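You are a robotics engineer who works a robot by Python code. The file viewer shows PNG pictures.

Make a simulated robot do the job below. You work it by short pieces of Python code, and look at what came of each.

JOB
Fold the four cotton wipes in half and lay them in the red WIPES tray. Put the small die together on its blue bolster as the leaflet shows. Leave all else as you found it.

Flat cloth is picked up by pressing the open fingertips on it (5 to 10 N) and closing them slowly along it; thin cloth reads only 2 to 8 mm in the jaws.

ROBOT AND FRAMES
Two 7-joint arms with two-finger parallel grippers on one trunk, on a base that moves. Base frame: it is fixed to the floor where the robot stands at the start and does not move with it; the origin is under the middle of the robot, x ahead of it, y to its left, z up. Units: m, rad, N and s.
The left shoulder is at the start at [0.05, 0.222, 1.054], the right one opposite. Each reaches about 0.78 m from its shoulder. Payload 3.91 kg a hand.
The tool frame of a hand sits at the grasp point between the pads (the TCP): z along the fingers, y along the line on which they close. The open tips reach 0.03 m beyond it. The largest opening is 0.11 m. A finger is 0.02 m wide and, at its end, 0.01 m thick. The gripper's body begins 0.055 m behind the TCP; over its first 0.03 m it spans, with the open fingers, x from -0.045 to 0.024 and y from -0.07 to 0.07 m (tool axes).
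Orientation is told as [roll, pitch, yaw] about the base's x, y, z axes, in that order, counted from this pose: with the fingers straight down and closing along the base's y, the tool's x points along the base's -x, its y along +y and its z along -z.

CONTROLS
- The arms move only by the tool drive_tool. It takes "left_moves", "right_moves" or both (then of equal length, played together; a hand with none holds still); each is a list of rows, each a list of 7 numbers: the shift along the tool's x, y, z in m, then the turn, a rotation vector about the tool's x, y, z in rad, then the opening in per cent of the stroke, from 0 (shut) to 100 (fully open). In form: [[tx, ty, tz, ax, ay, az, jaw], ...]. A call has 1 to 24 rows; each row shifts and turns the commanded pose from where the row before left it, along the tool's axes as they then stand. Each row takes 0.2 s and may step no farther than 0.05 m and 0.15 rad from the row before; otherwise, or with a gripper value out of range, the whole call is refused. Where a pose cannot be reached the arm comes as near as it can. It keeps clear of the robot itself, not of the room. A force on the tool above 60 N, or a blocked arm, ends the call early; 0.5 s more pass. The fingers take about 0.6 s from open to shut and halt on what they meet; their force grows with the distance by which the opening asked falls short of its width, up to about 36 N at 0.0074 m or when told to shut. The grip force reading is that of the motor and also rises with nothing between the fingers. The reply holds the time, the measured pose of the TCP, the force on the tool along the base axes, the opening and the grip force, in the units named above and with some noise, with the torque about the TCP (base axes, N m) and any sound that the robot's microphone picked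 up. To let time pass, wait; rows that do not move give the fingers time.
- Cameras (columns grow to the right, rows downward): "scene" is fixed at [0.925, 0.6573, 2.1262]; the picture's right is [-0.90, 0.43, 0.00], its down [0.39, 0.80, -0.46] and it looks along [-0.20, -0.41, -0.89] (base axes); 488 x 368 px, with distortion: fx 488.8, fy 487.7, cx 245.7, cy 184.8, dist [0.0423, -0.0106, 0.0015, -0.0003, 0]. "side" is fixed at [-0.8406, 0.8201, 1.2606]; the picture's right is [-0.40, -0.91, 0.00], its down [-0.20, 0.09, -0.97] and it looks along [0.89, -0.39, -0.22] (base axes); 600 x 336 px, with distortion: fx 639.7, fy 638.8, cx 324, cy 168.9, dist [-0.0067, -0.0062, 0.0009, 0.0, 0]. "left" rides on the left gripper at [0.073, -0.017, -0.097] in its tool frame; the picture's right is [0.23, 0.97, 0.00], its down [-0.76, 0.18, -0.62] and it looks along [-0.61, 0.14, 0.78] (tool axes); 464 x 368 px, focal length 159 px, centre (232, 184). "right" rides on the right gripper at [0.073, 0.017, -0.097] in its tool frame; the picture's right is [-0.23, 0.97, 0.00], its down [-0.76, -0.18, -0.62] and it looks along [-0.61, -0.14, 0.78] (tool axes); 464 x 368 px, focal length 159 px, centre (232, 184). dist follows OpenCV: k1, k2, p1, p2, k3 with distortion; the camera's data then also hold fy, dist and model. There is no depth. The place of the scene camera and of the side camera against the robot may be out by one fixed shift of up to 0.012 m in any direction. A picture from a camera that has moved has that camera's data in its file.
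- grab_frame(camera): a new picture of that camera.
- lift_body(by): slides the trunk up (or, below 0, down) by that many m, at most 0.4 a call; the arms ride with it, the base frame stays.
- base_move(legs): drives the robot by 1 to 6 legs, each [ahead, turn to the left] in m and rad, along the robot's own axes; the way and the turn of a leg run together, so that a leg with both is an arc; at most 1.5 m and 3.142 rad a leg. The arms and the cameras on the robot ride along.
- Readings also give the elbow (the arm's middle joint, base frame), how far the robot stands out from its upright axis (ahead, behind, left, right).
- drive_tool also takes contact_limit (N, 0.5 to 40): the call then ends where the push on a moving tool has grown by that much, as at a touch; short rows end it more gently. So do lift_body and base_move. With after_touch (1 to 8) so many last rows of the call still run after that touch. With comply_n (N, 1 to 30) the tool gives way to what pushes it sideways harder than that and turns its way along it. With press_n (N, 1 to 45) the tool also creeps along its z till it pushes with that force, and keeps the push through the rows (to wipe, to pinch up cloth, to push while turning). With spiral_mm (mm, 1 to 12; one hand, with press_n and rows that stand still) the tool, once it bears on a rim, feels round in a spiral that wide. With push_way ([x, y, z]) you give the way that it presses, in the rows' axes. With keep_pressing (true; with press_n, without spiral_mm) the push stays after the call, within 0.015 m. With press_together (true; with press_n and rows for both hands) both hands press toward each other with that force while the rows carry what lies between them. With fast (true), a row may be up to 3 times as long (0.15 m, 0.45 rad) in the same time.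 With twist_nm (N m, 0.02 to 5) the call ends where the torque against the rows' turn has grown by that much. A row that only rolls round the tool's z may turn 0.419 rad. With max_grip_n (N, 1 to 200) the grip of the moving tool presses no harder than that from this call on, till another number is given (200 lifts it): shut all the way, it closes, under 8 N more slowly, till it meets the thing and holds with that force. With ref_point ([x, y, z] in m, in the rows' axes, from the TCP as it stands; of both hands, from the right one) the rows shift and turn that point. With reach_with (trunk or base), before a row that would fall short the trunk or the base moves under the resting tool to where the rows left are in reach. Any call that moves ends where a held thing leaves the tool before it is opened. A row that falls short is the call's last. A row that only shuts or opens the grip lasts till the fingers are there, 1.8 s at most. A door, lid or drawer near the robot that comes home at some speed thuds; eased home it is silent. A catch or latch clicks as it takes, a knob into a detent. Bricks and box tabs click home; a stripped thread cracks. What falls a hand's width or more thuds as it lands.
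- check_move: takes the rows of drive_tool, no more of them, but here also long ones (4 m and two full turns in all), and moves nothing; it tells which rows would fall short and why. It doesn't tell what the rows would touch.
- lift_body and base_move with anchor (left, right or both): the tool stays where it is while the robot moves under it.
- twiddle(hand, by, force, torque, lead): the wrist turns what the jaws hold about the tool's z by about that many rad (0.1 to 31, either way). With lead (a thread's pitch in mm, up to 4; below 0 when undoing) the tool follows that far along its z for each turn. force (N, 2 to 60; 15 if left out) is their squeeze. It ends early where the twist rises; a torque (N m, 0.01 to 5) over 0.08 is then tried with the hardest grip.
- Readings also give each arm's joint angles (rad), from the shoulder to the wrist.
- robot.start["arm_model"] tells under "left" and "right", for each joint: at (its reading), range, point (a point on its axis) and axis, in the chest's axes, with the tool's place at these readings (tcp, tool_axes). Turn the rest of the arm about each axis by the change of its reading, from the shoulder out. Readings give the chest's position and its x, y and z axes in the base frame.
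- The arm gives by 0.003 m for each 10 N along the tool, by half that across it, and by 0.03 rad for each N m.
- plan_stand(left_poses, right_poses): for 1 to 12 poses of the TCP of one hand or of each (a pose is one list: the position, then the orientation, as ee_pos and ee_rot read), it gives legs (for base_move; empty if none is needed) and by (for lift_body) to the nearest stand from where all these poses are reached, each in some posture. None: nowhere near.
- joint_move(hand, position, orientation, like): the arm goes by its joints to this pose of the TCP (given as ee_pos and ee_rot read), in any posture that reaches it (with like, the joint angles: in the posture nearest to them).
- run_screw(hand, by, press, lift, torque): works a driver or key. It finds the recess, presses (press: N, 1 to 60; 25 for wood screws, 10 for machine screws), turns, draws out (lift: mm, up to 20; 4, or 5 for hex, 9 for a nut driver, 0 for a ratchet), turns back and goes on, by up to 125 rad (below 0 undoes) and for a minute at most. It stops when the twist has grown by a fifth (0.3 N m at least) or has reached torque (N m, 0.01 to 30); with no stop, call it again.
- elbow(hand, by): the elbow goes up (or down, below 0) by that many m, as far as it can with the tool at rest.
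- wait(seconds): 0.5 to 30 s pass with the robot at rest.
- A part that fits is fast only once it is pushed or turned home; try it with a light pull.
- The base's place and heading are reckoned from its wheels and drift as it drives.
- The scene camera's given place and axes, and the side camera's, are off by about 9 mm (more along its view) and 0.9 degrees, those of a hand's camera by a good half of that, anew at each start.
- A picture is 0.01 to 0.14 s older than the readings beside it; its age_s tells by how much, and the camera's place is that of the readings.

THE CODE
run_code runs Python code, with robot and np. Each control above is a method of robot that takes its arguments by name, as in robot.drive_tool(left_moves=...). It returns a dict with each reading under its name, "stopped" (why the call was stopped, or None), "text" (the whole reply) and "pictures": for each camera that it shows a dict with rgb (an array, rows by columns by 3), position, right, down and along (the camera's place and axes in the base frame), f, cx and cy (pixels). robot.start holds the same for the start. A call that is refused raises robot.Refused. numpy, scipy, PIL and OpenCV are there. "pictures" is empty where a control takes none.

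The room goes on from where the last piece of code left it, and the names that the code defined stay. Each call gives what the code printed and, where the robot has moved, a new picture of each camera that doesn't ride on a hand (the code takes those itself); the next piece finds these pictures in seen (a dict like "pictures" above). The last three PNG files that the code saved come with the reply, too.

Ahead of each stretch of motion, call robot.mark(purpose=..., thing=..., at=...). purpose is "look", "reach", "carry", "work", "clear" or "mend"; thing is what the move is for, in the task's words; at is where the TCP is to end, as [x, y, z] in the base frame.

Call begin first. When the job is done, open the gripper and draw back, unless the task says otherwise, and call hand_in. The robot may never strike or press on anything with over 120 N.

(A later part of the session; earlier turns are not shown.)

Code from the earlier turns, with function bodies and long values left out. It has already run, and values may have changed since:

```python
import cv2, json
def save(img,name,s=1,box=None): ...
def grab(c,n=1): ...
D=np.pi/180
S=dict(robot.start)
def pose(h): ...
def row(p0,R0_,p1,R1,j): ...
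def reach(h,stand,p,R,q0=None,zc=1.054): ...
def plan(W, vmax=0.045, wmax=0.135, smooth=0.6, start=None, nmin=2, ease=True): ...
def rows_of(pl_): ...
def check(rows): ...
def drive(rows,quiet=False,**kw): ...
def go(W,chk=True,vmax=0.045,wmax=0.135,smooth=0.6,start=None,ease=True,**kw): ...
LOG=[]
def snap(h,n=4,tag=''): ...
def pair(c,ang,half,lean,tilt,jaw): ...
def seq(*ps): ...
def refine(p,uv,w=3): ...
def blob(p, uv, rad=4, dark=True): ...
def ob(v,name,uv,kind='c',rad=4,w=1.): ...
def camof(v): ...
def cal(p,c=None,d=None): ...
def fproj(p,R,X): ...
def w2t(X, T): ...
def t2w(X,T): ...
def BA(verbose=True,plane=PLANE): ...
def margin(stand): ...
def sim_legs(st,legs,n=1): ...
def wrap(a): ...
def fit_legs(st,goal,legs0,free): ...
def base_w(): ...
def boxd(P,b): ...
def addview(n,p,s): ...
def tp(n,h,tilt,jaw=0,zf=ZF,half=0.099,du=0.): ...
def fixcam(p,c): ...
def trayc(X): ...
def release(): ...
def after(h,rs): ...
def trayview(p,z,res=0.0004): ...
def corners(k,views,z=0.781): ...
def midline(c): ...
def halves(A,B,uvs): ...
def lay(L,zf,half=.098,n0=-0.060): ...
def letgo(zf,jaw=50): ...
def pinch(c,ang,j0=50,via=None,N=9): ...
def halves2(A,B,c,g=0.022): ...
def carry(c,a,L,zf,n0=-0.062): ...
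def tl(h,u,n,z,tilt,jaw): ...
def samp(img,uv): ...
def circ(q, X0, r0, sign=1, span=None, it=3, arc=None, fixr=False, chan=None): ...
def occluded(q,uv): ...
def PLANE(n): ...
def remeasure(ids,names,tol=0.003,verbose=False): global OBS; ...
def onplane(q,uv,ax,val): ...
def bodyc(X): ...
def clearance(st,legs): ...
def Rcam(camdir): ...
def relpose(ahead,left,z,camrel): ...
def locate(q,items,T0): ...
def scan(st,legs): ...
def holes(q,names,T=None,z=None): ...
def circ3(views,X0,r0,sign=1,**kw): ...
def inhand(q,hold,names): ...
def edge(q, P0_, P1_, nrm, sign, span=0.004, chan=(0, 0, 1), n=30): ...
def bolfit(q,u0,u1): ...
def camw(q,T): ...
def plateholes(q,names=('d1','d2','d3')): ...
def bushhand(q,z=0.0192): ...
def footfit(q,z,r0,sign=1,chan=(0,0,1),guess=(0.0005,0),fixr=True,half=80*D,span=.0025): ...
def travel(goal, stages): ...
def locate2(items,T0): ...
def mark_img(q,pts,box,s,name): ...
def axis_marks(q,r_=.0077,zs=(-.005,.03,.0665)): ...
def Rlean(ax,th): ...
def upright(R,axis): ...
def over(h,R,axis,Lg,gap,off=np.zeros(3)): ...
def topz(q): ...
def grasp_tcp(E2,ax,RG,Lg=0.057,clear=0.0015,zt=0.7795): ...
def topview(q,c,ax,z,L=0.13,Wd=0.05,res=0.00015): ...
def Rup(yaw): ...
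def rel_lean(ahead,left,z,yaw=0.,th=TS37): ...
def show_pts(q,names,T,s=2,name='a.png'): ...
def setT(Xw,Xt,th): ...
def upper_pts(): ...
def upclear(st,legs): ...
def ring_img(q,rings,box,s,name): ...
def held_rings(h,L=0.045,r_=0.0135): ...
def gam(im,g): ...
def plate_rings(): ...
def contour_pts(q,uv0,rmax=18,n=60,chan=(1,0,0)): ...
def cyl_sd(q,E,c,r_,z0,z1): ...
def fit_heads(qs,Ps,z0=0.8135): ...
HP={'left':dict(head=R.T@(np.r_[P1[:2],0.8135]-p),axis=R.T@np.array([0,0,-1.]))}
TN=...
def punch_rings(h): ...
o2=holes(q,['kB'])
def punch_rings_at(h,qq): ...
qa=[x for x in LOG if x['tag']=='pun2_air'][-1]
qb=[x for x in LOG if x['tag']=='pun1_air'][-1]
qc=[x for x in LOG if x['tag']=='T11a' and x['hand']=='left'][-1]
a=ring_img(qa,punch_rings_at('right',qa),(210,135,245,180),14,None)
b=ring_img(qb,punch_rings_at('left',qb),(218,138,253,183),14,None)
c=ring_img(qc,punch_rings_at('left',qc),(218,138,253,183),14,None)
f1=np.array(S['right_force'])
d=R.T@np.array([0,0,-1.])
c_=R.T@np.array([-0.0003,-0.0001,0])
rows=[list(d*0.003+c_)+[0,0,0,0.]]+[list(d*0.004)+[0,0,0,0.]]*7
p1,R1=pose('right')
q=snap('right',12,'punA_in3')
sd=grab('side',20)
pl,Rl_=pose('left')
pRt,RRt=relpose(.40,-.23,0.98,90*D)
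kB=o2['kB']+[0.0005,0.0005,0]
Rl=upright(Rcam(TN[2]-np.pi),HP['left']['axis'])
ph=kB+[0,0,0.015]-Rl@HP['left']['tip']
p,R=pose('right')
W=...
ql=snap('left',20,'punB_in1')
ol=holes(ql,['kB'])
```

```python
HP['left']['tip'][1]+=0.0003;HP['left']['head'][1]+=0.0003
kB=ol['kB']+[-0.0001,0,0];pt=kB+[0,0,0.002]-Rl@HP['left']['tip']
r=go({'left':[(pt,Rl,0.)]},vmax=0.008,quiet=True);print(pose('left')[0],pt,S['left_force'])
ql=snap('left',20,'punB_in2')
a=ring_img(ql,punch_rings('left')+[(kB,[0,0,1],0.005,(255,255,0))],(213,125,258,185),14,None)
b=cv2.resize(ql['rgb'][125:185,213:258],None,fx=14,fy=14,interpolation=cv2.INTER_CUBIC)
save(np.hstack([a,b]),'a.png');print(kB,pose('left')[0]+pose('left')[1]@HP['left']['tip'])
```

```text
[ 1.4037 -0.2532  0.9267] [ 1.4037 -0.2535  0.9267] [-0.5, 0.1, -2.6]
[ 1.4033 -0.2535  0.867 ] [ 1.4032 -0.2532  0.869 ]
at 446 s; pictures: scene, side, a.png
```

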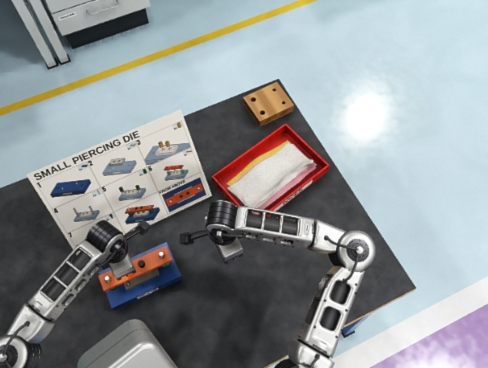

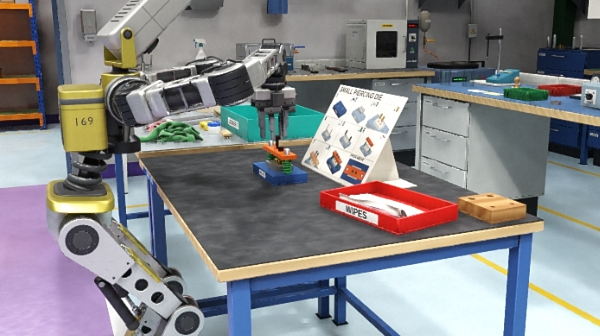

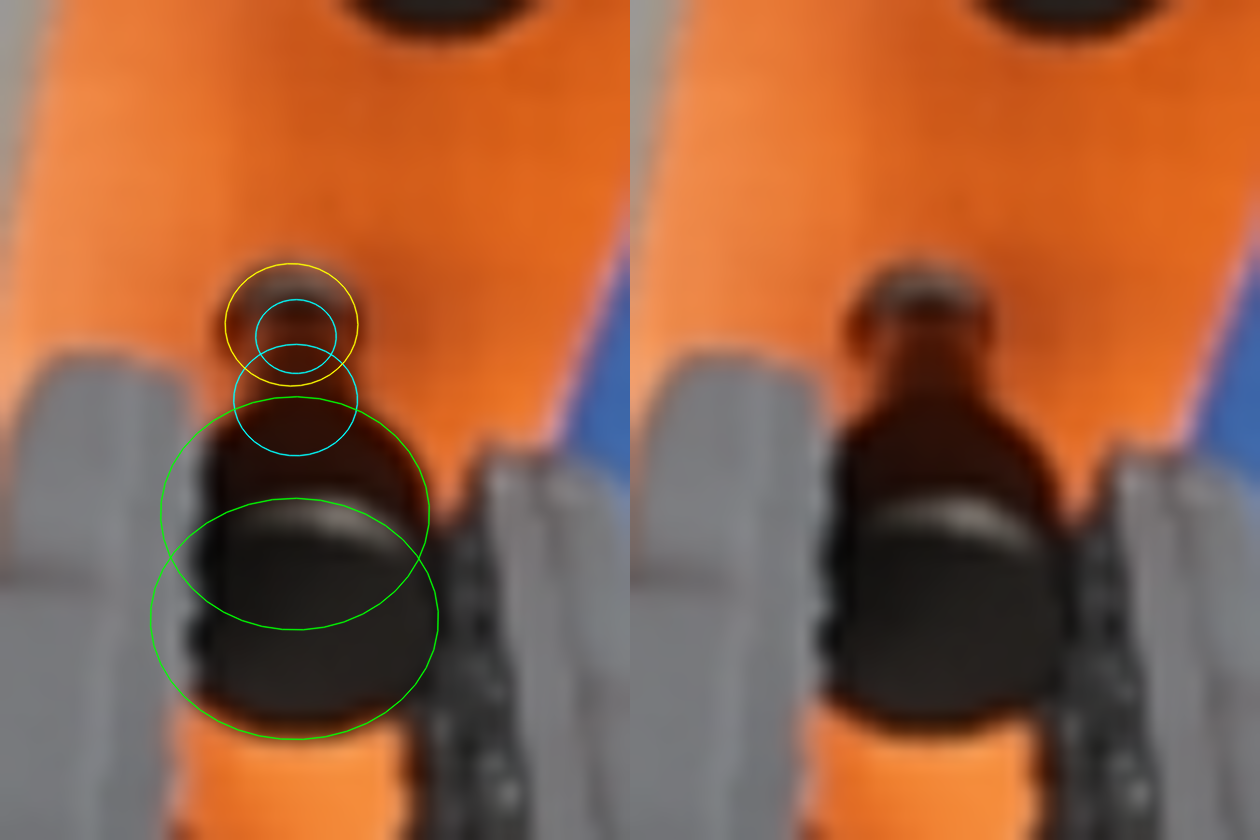

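```python
p,R=pose('left');f1=np.array(S['left_force'])
d=R.T@np.array([0,0,-1.]);c_=R.T@np.array([0,-0.0004,0])
rows=[list(d*0.003+c_)+[0,0,0,0.]]+[list(d*0.004)+[0,0,0,0.]]*7
r=drive({'left':rows},contact_limit=6,quiet=True)
p1,R1=pose('left');print(p1,(p1-p)*1000,np.array(S['left_force'])-f1,S['left_grip_width'],'head underside z',(p1+R1@HP['left']['head'])[2])
ql=snap('left',12,'punB_in3');save(ql['rgb'],'a.png',8,(185,70,295,190))
```

```text
STOPPED: stopped in row 8 (left hand): the force on the tool changed by as much as was asked; the commanded pose now lies on the row's line, as far along as the tool got
[ 1.404  -0.2536  0.8982] [  0.3  -0.4 -28.5] [0.1 1.  4.1] 0.0164 head underside z 0.8664995863419813
at 449 s; pictures: scene, side, a.png
```

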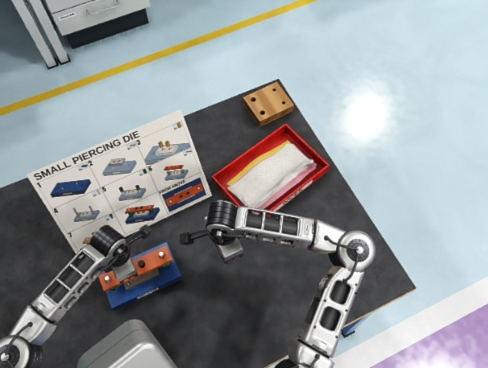

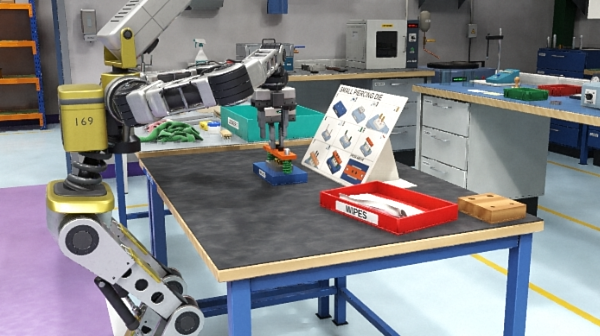

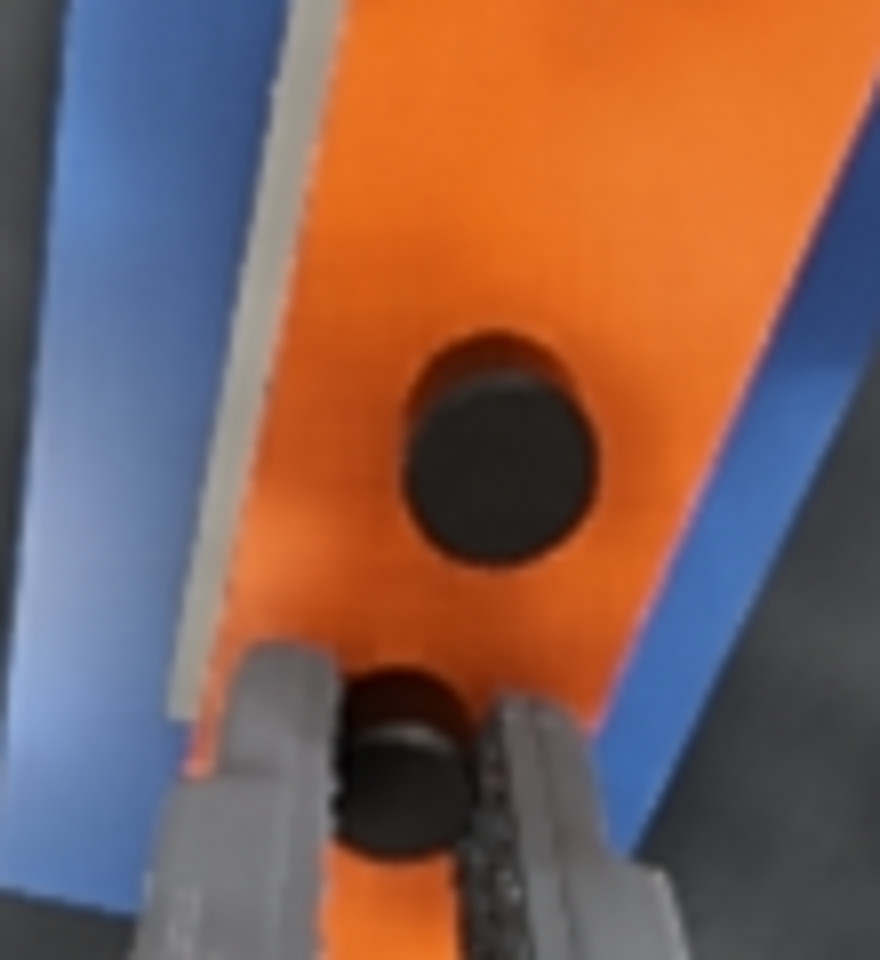

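```python
p,R=pose('left')
pLt,RLt=rel_lean(0.39,0.16,0.97,-25*D,40*D)
robot.mark(purpose='clear',thing='finished die',at=pLt.tolist())
r=drive({'left':[[0,0,-0.001,0,0,0,30.],[0,0,0,0,0,0,30.],[0,0,-0.018,0,0,0,30.],[0,0,-0.03,0,0,0,30.]]},quiet=True);print(S['left_grip_width'],pose('left')[0])
r=go({'left':[(pLt,RLt,45.)]},quiet=True)
ql=snap('left',20,'final');q=snap('right',20,'final')
save(ql['rgb'],'a.png',2.6)
sd=grab('side',20);save(sd['rgb'],'b.png',5,(235,100,535,250))
sc=grab('scene',20);save(sc['rgb'],'c.png',4,(20,70,340,320))
```

```text
0.0333 [ 1.4039 -0.2534  0.9471]
at 453 s; pictures: scene, side, a.png, b.png, c.png
```

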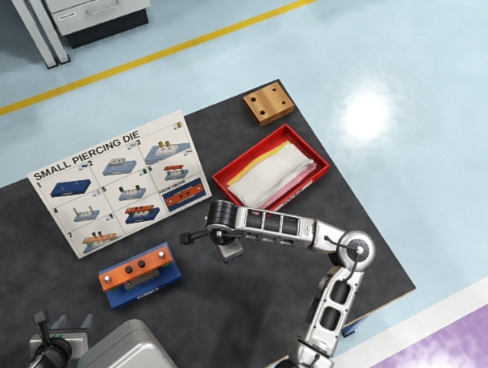

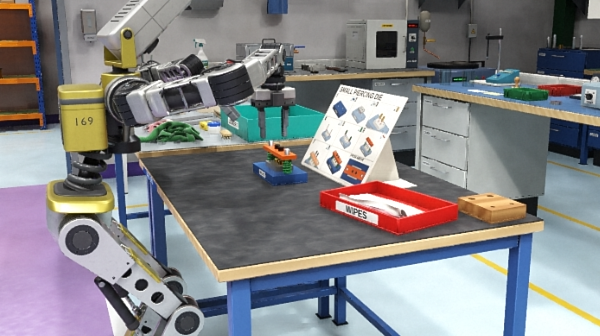

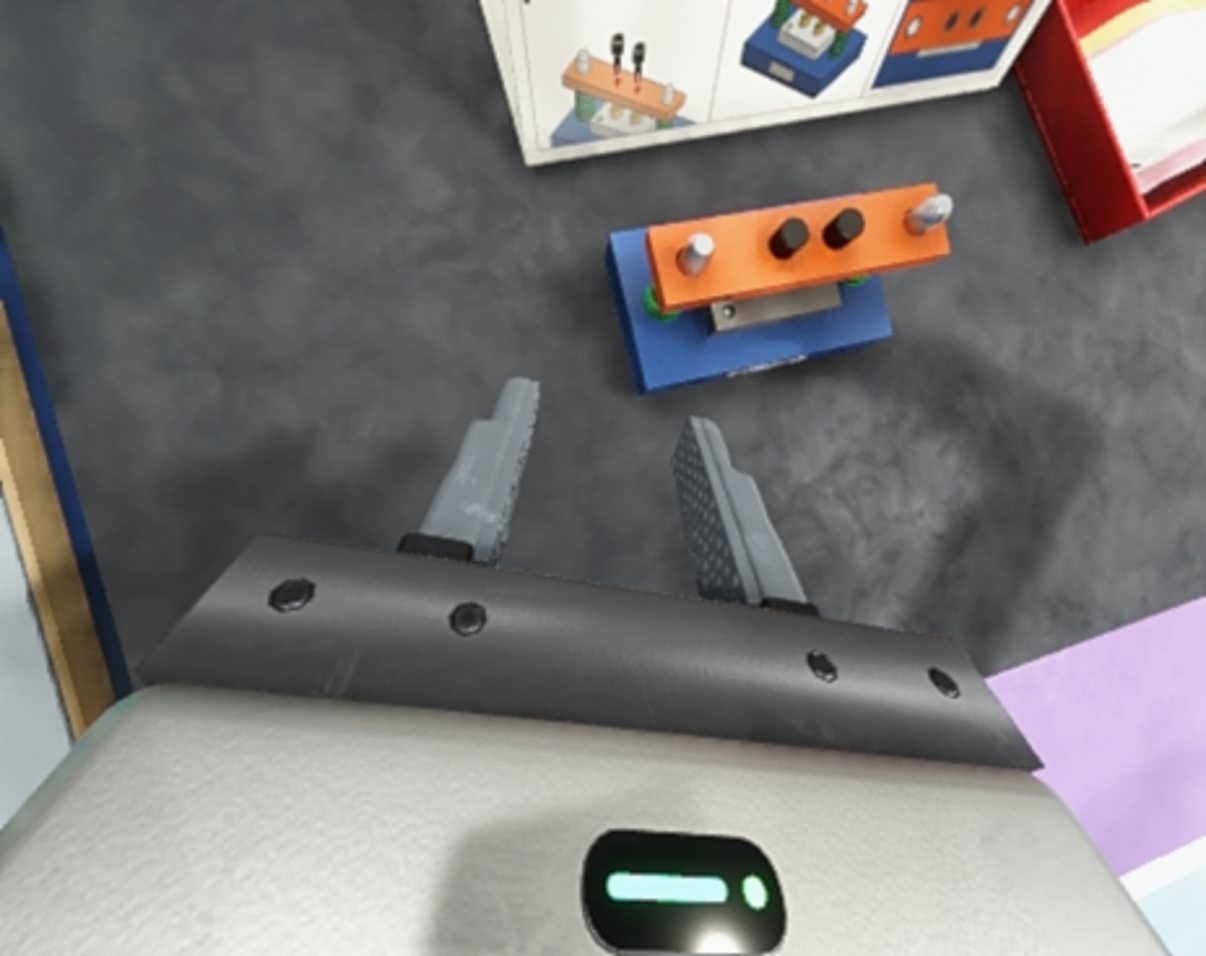

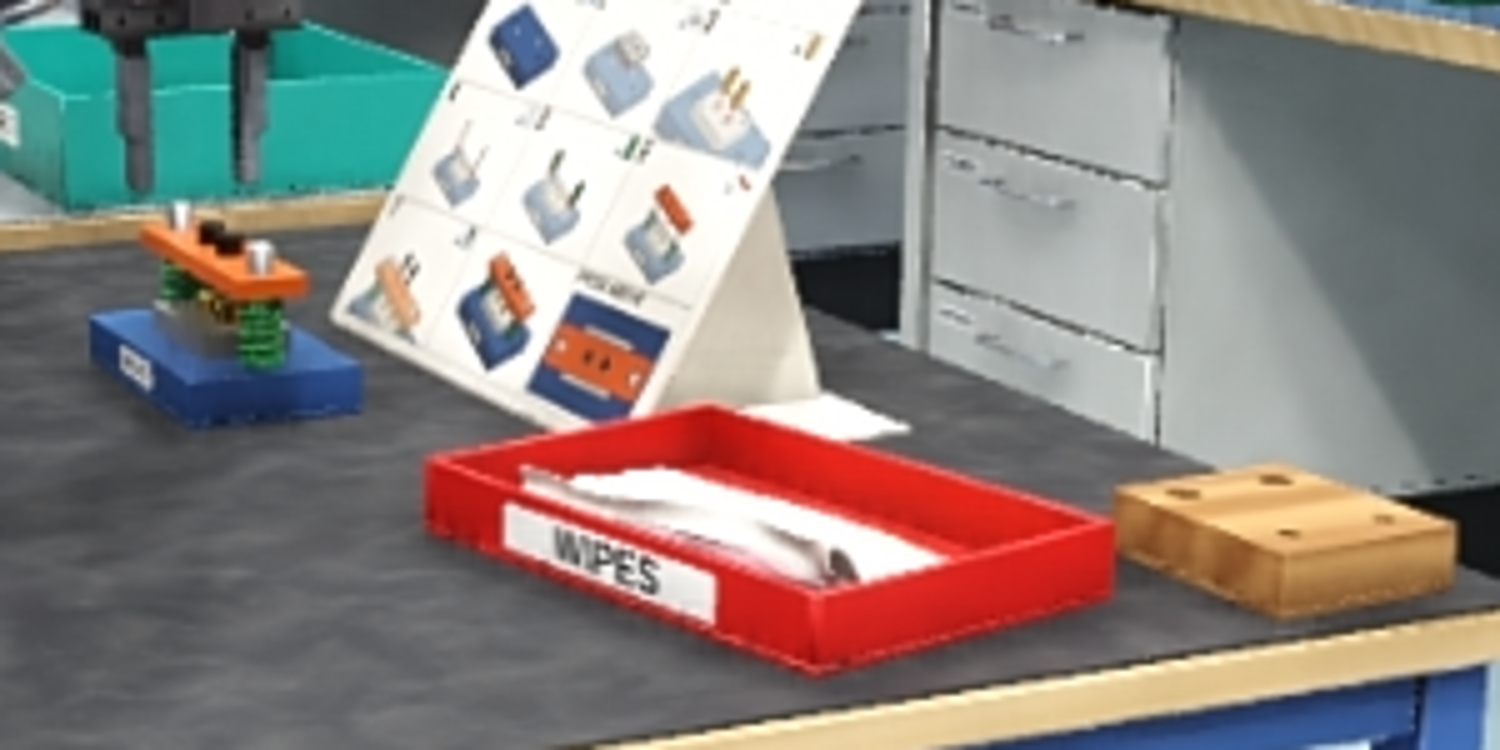

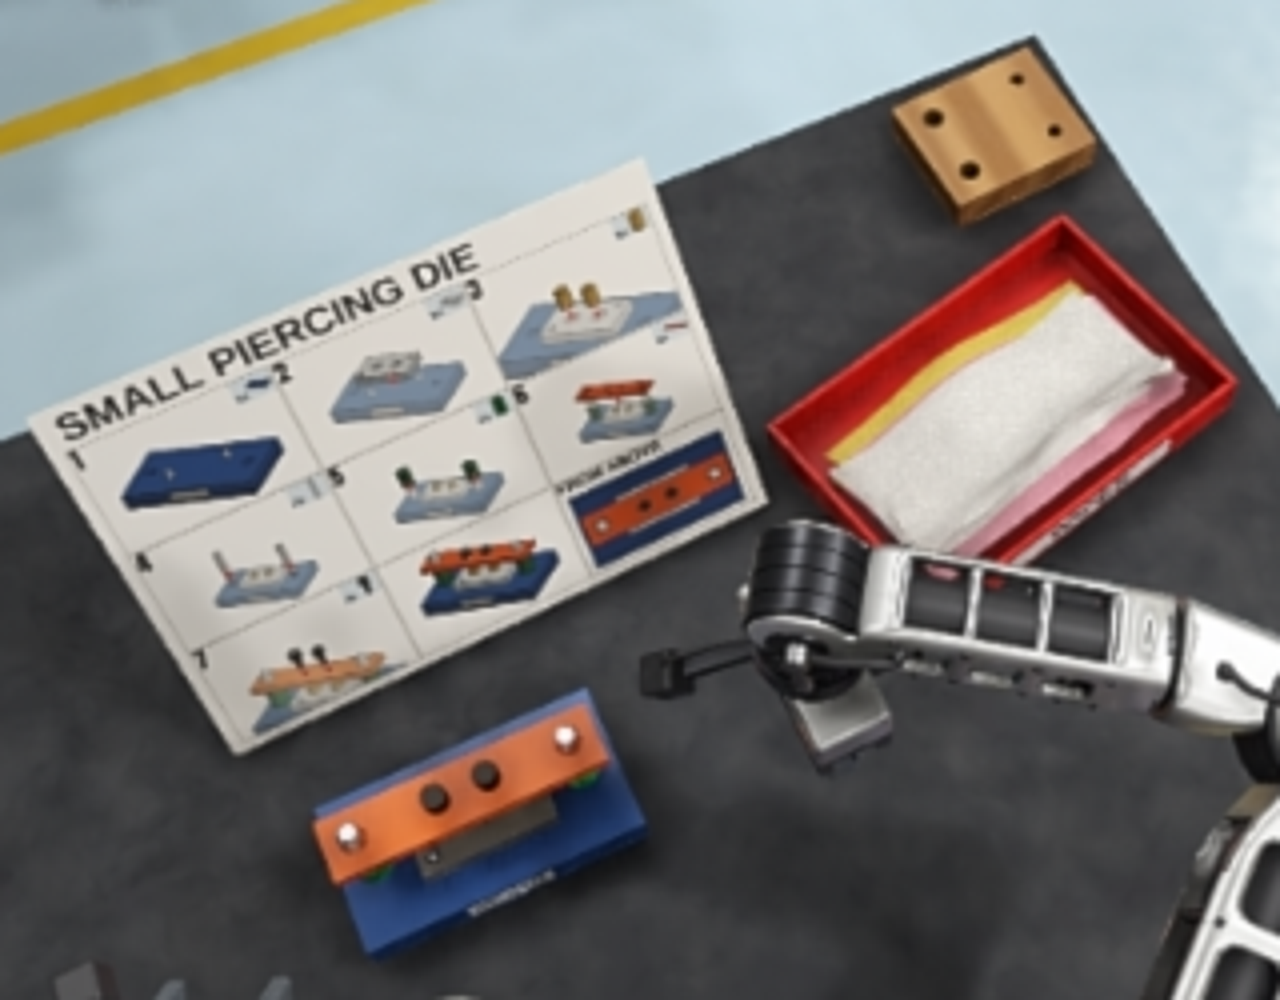

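```python
qa=[x for x in LOG if x['tag']=='pil2_lie_hov'][-1];qb=[x for x in LOG if x['tag']=='pil_air'][-1];qc=[x for x in LOG if x['tag']=='F1a' and x['hand']=='right'][-1]
a=cv2.resize(qb['rgb'][40:220,70:280],None,fx=3.6,fy=3.6,interpolation=cv2.INTER_CUBIC)
b=cv2.resize(q['rgb'][70:250,254:464],None,fx=3.6,fy=3.6,interpolation=cv2.INTER_CUBIC)
save(np.hstack([a,b]),'a.png')
save(sd['rgb'],'b.png',10,(315,175,465,240))
s0=robot.start['pictures']['scene']['rgb'];save(np.hstack([s0,sc['rgb']]),'c.png',1.6)
print({k:S[k] for k in ['left_grip_width','right_grip_width','left_ee_pos','right_ee_pos']})
```

```text
{'left_grip_width': 0.0504, 'right_grip_width': 0.0493, 'left_ee_pos': [1.5581, -0.1583, 0.9707], 'right_ee_pos': [1.1686, -0.1491, 0.9799]}
at 453 s; pictures: a.png, b.png, c.png
```

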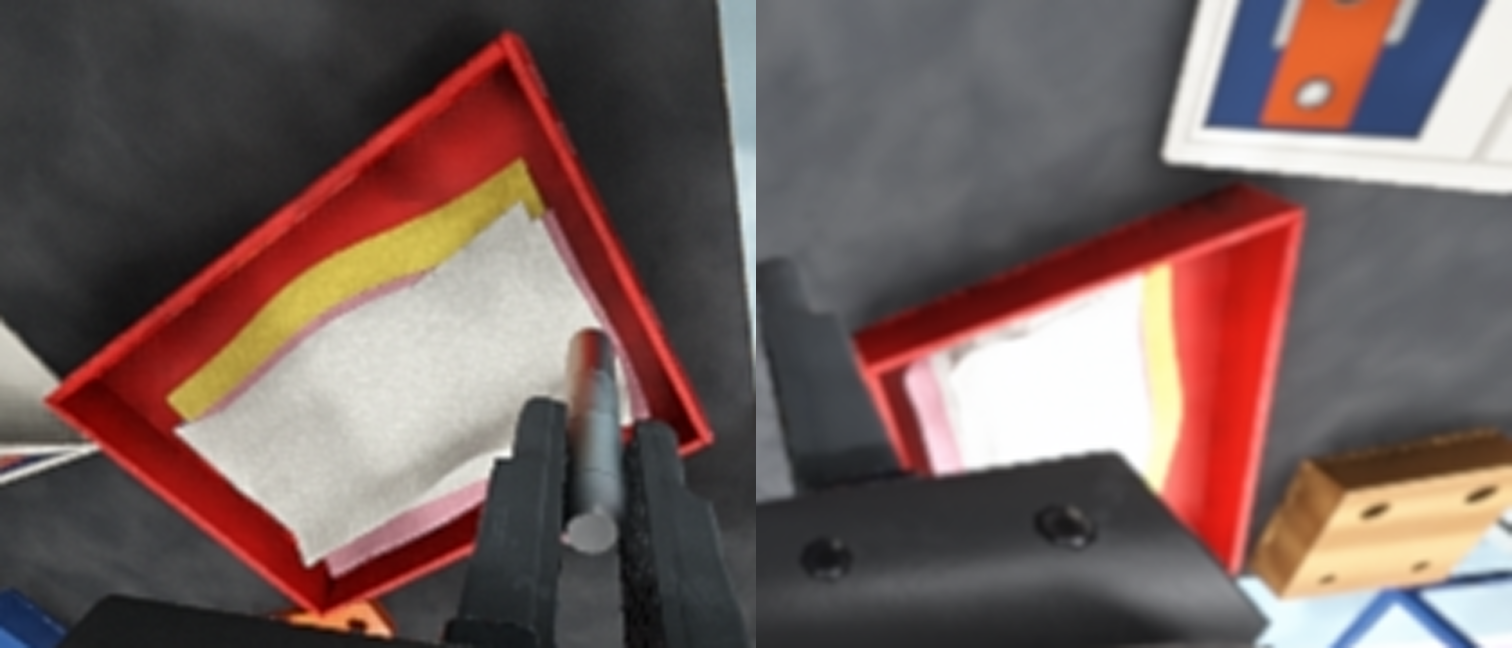

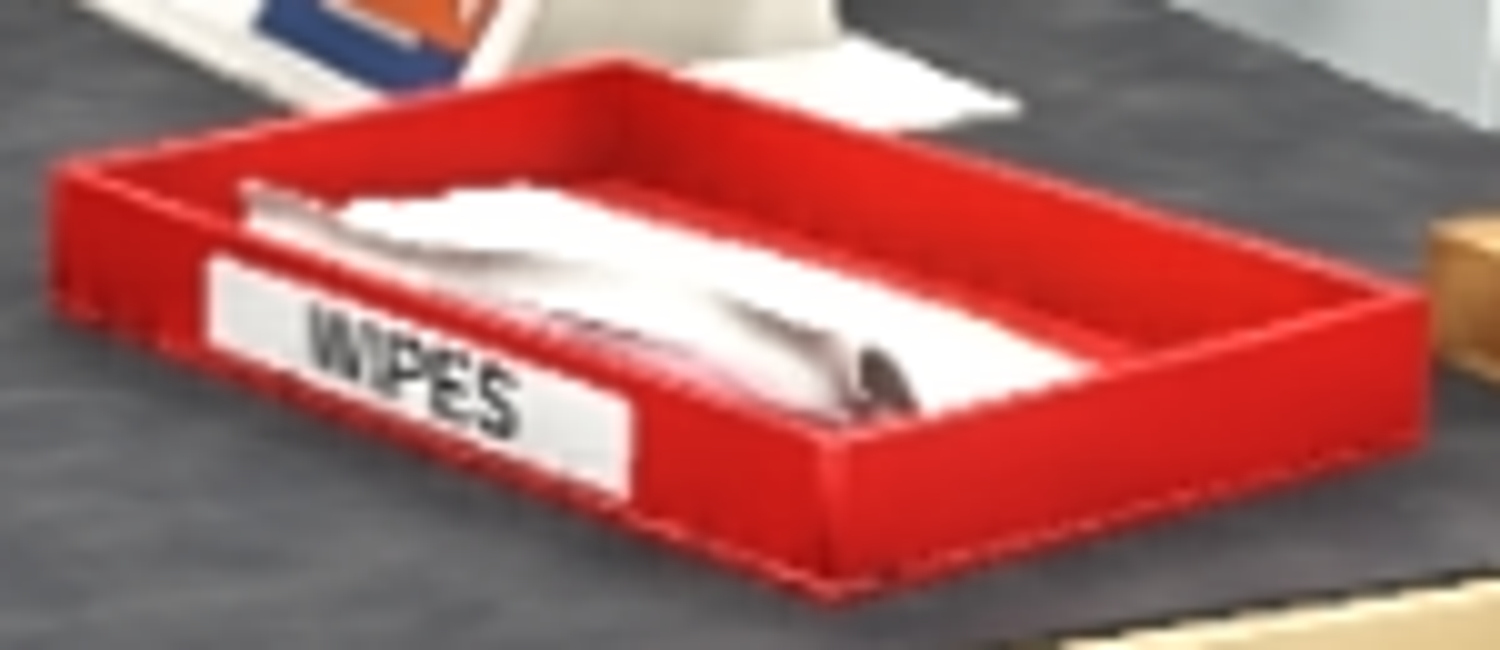

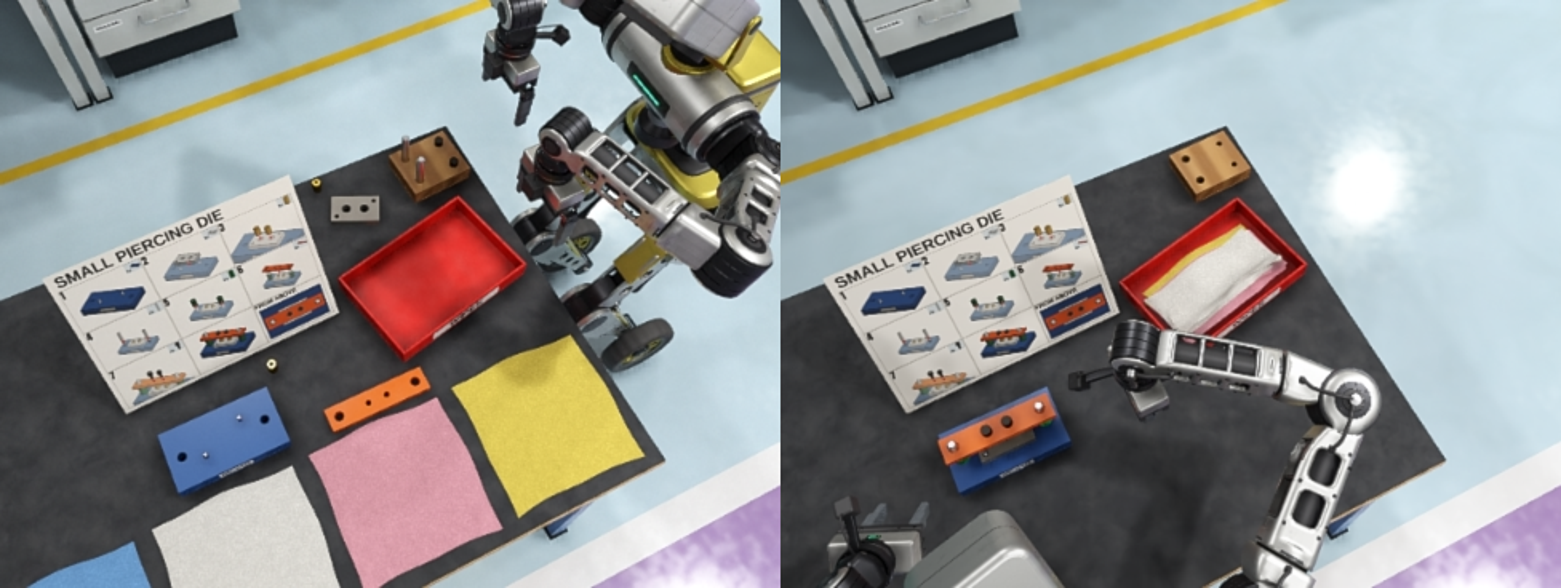

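Request:
hand_in()

```text
Handed in.
```

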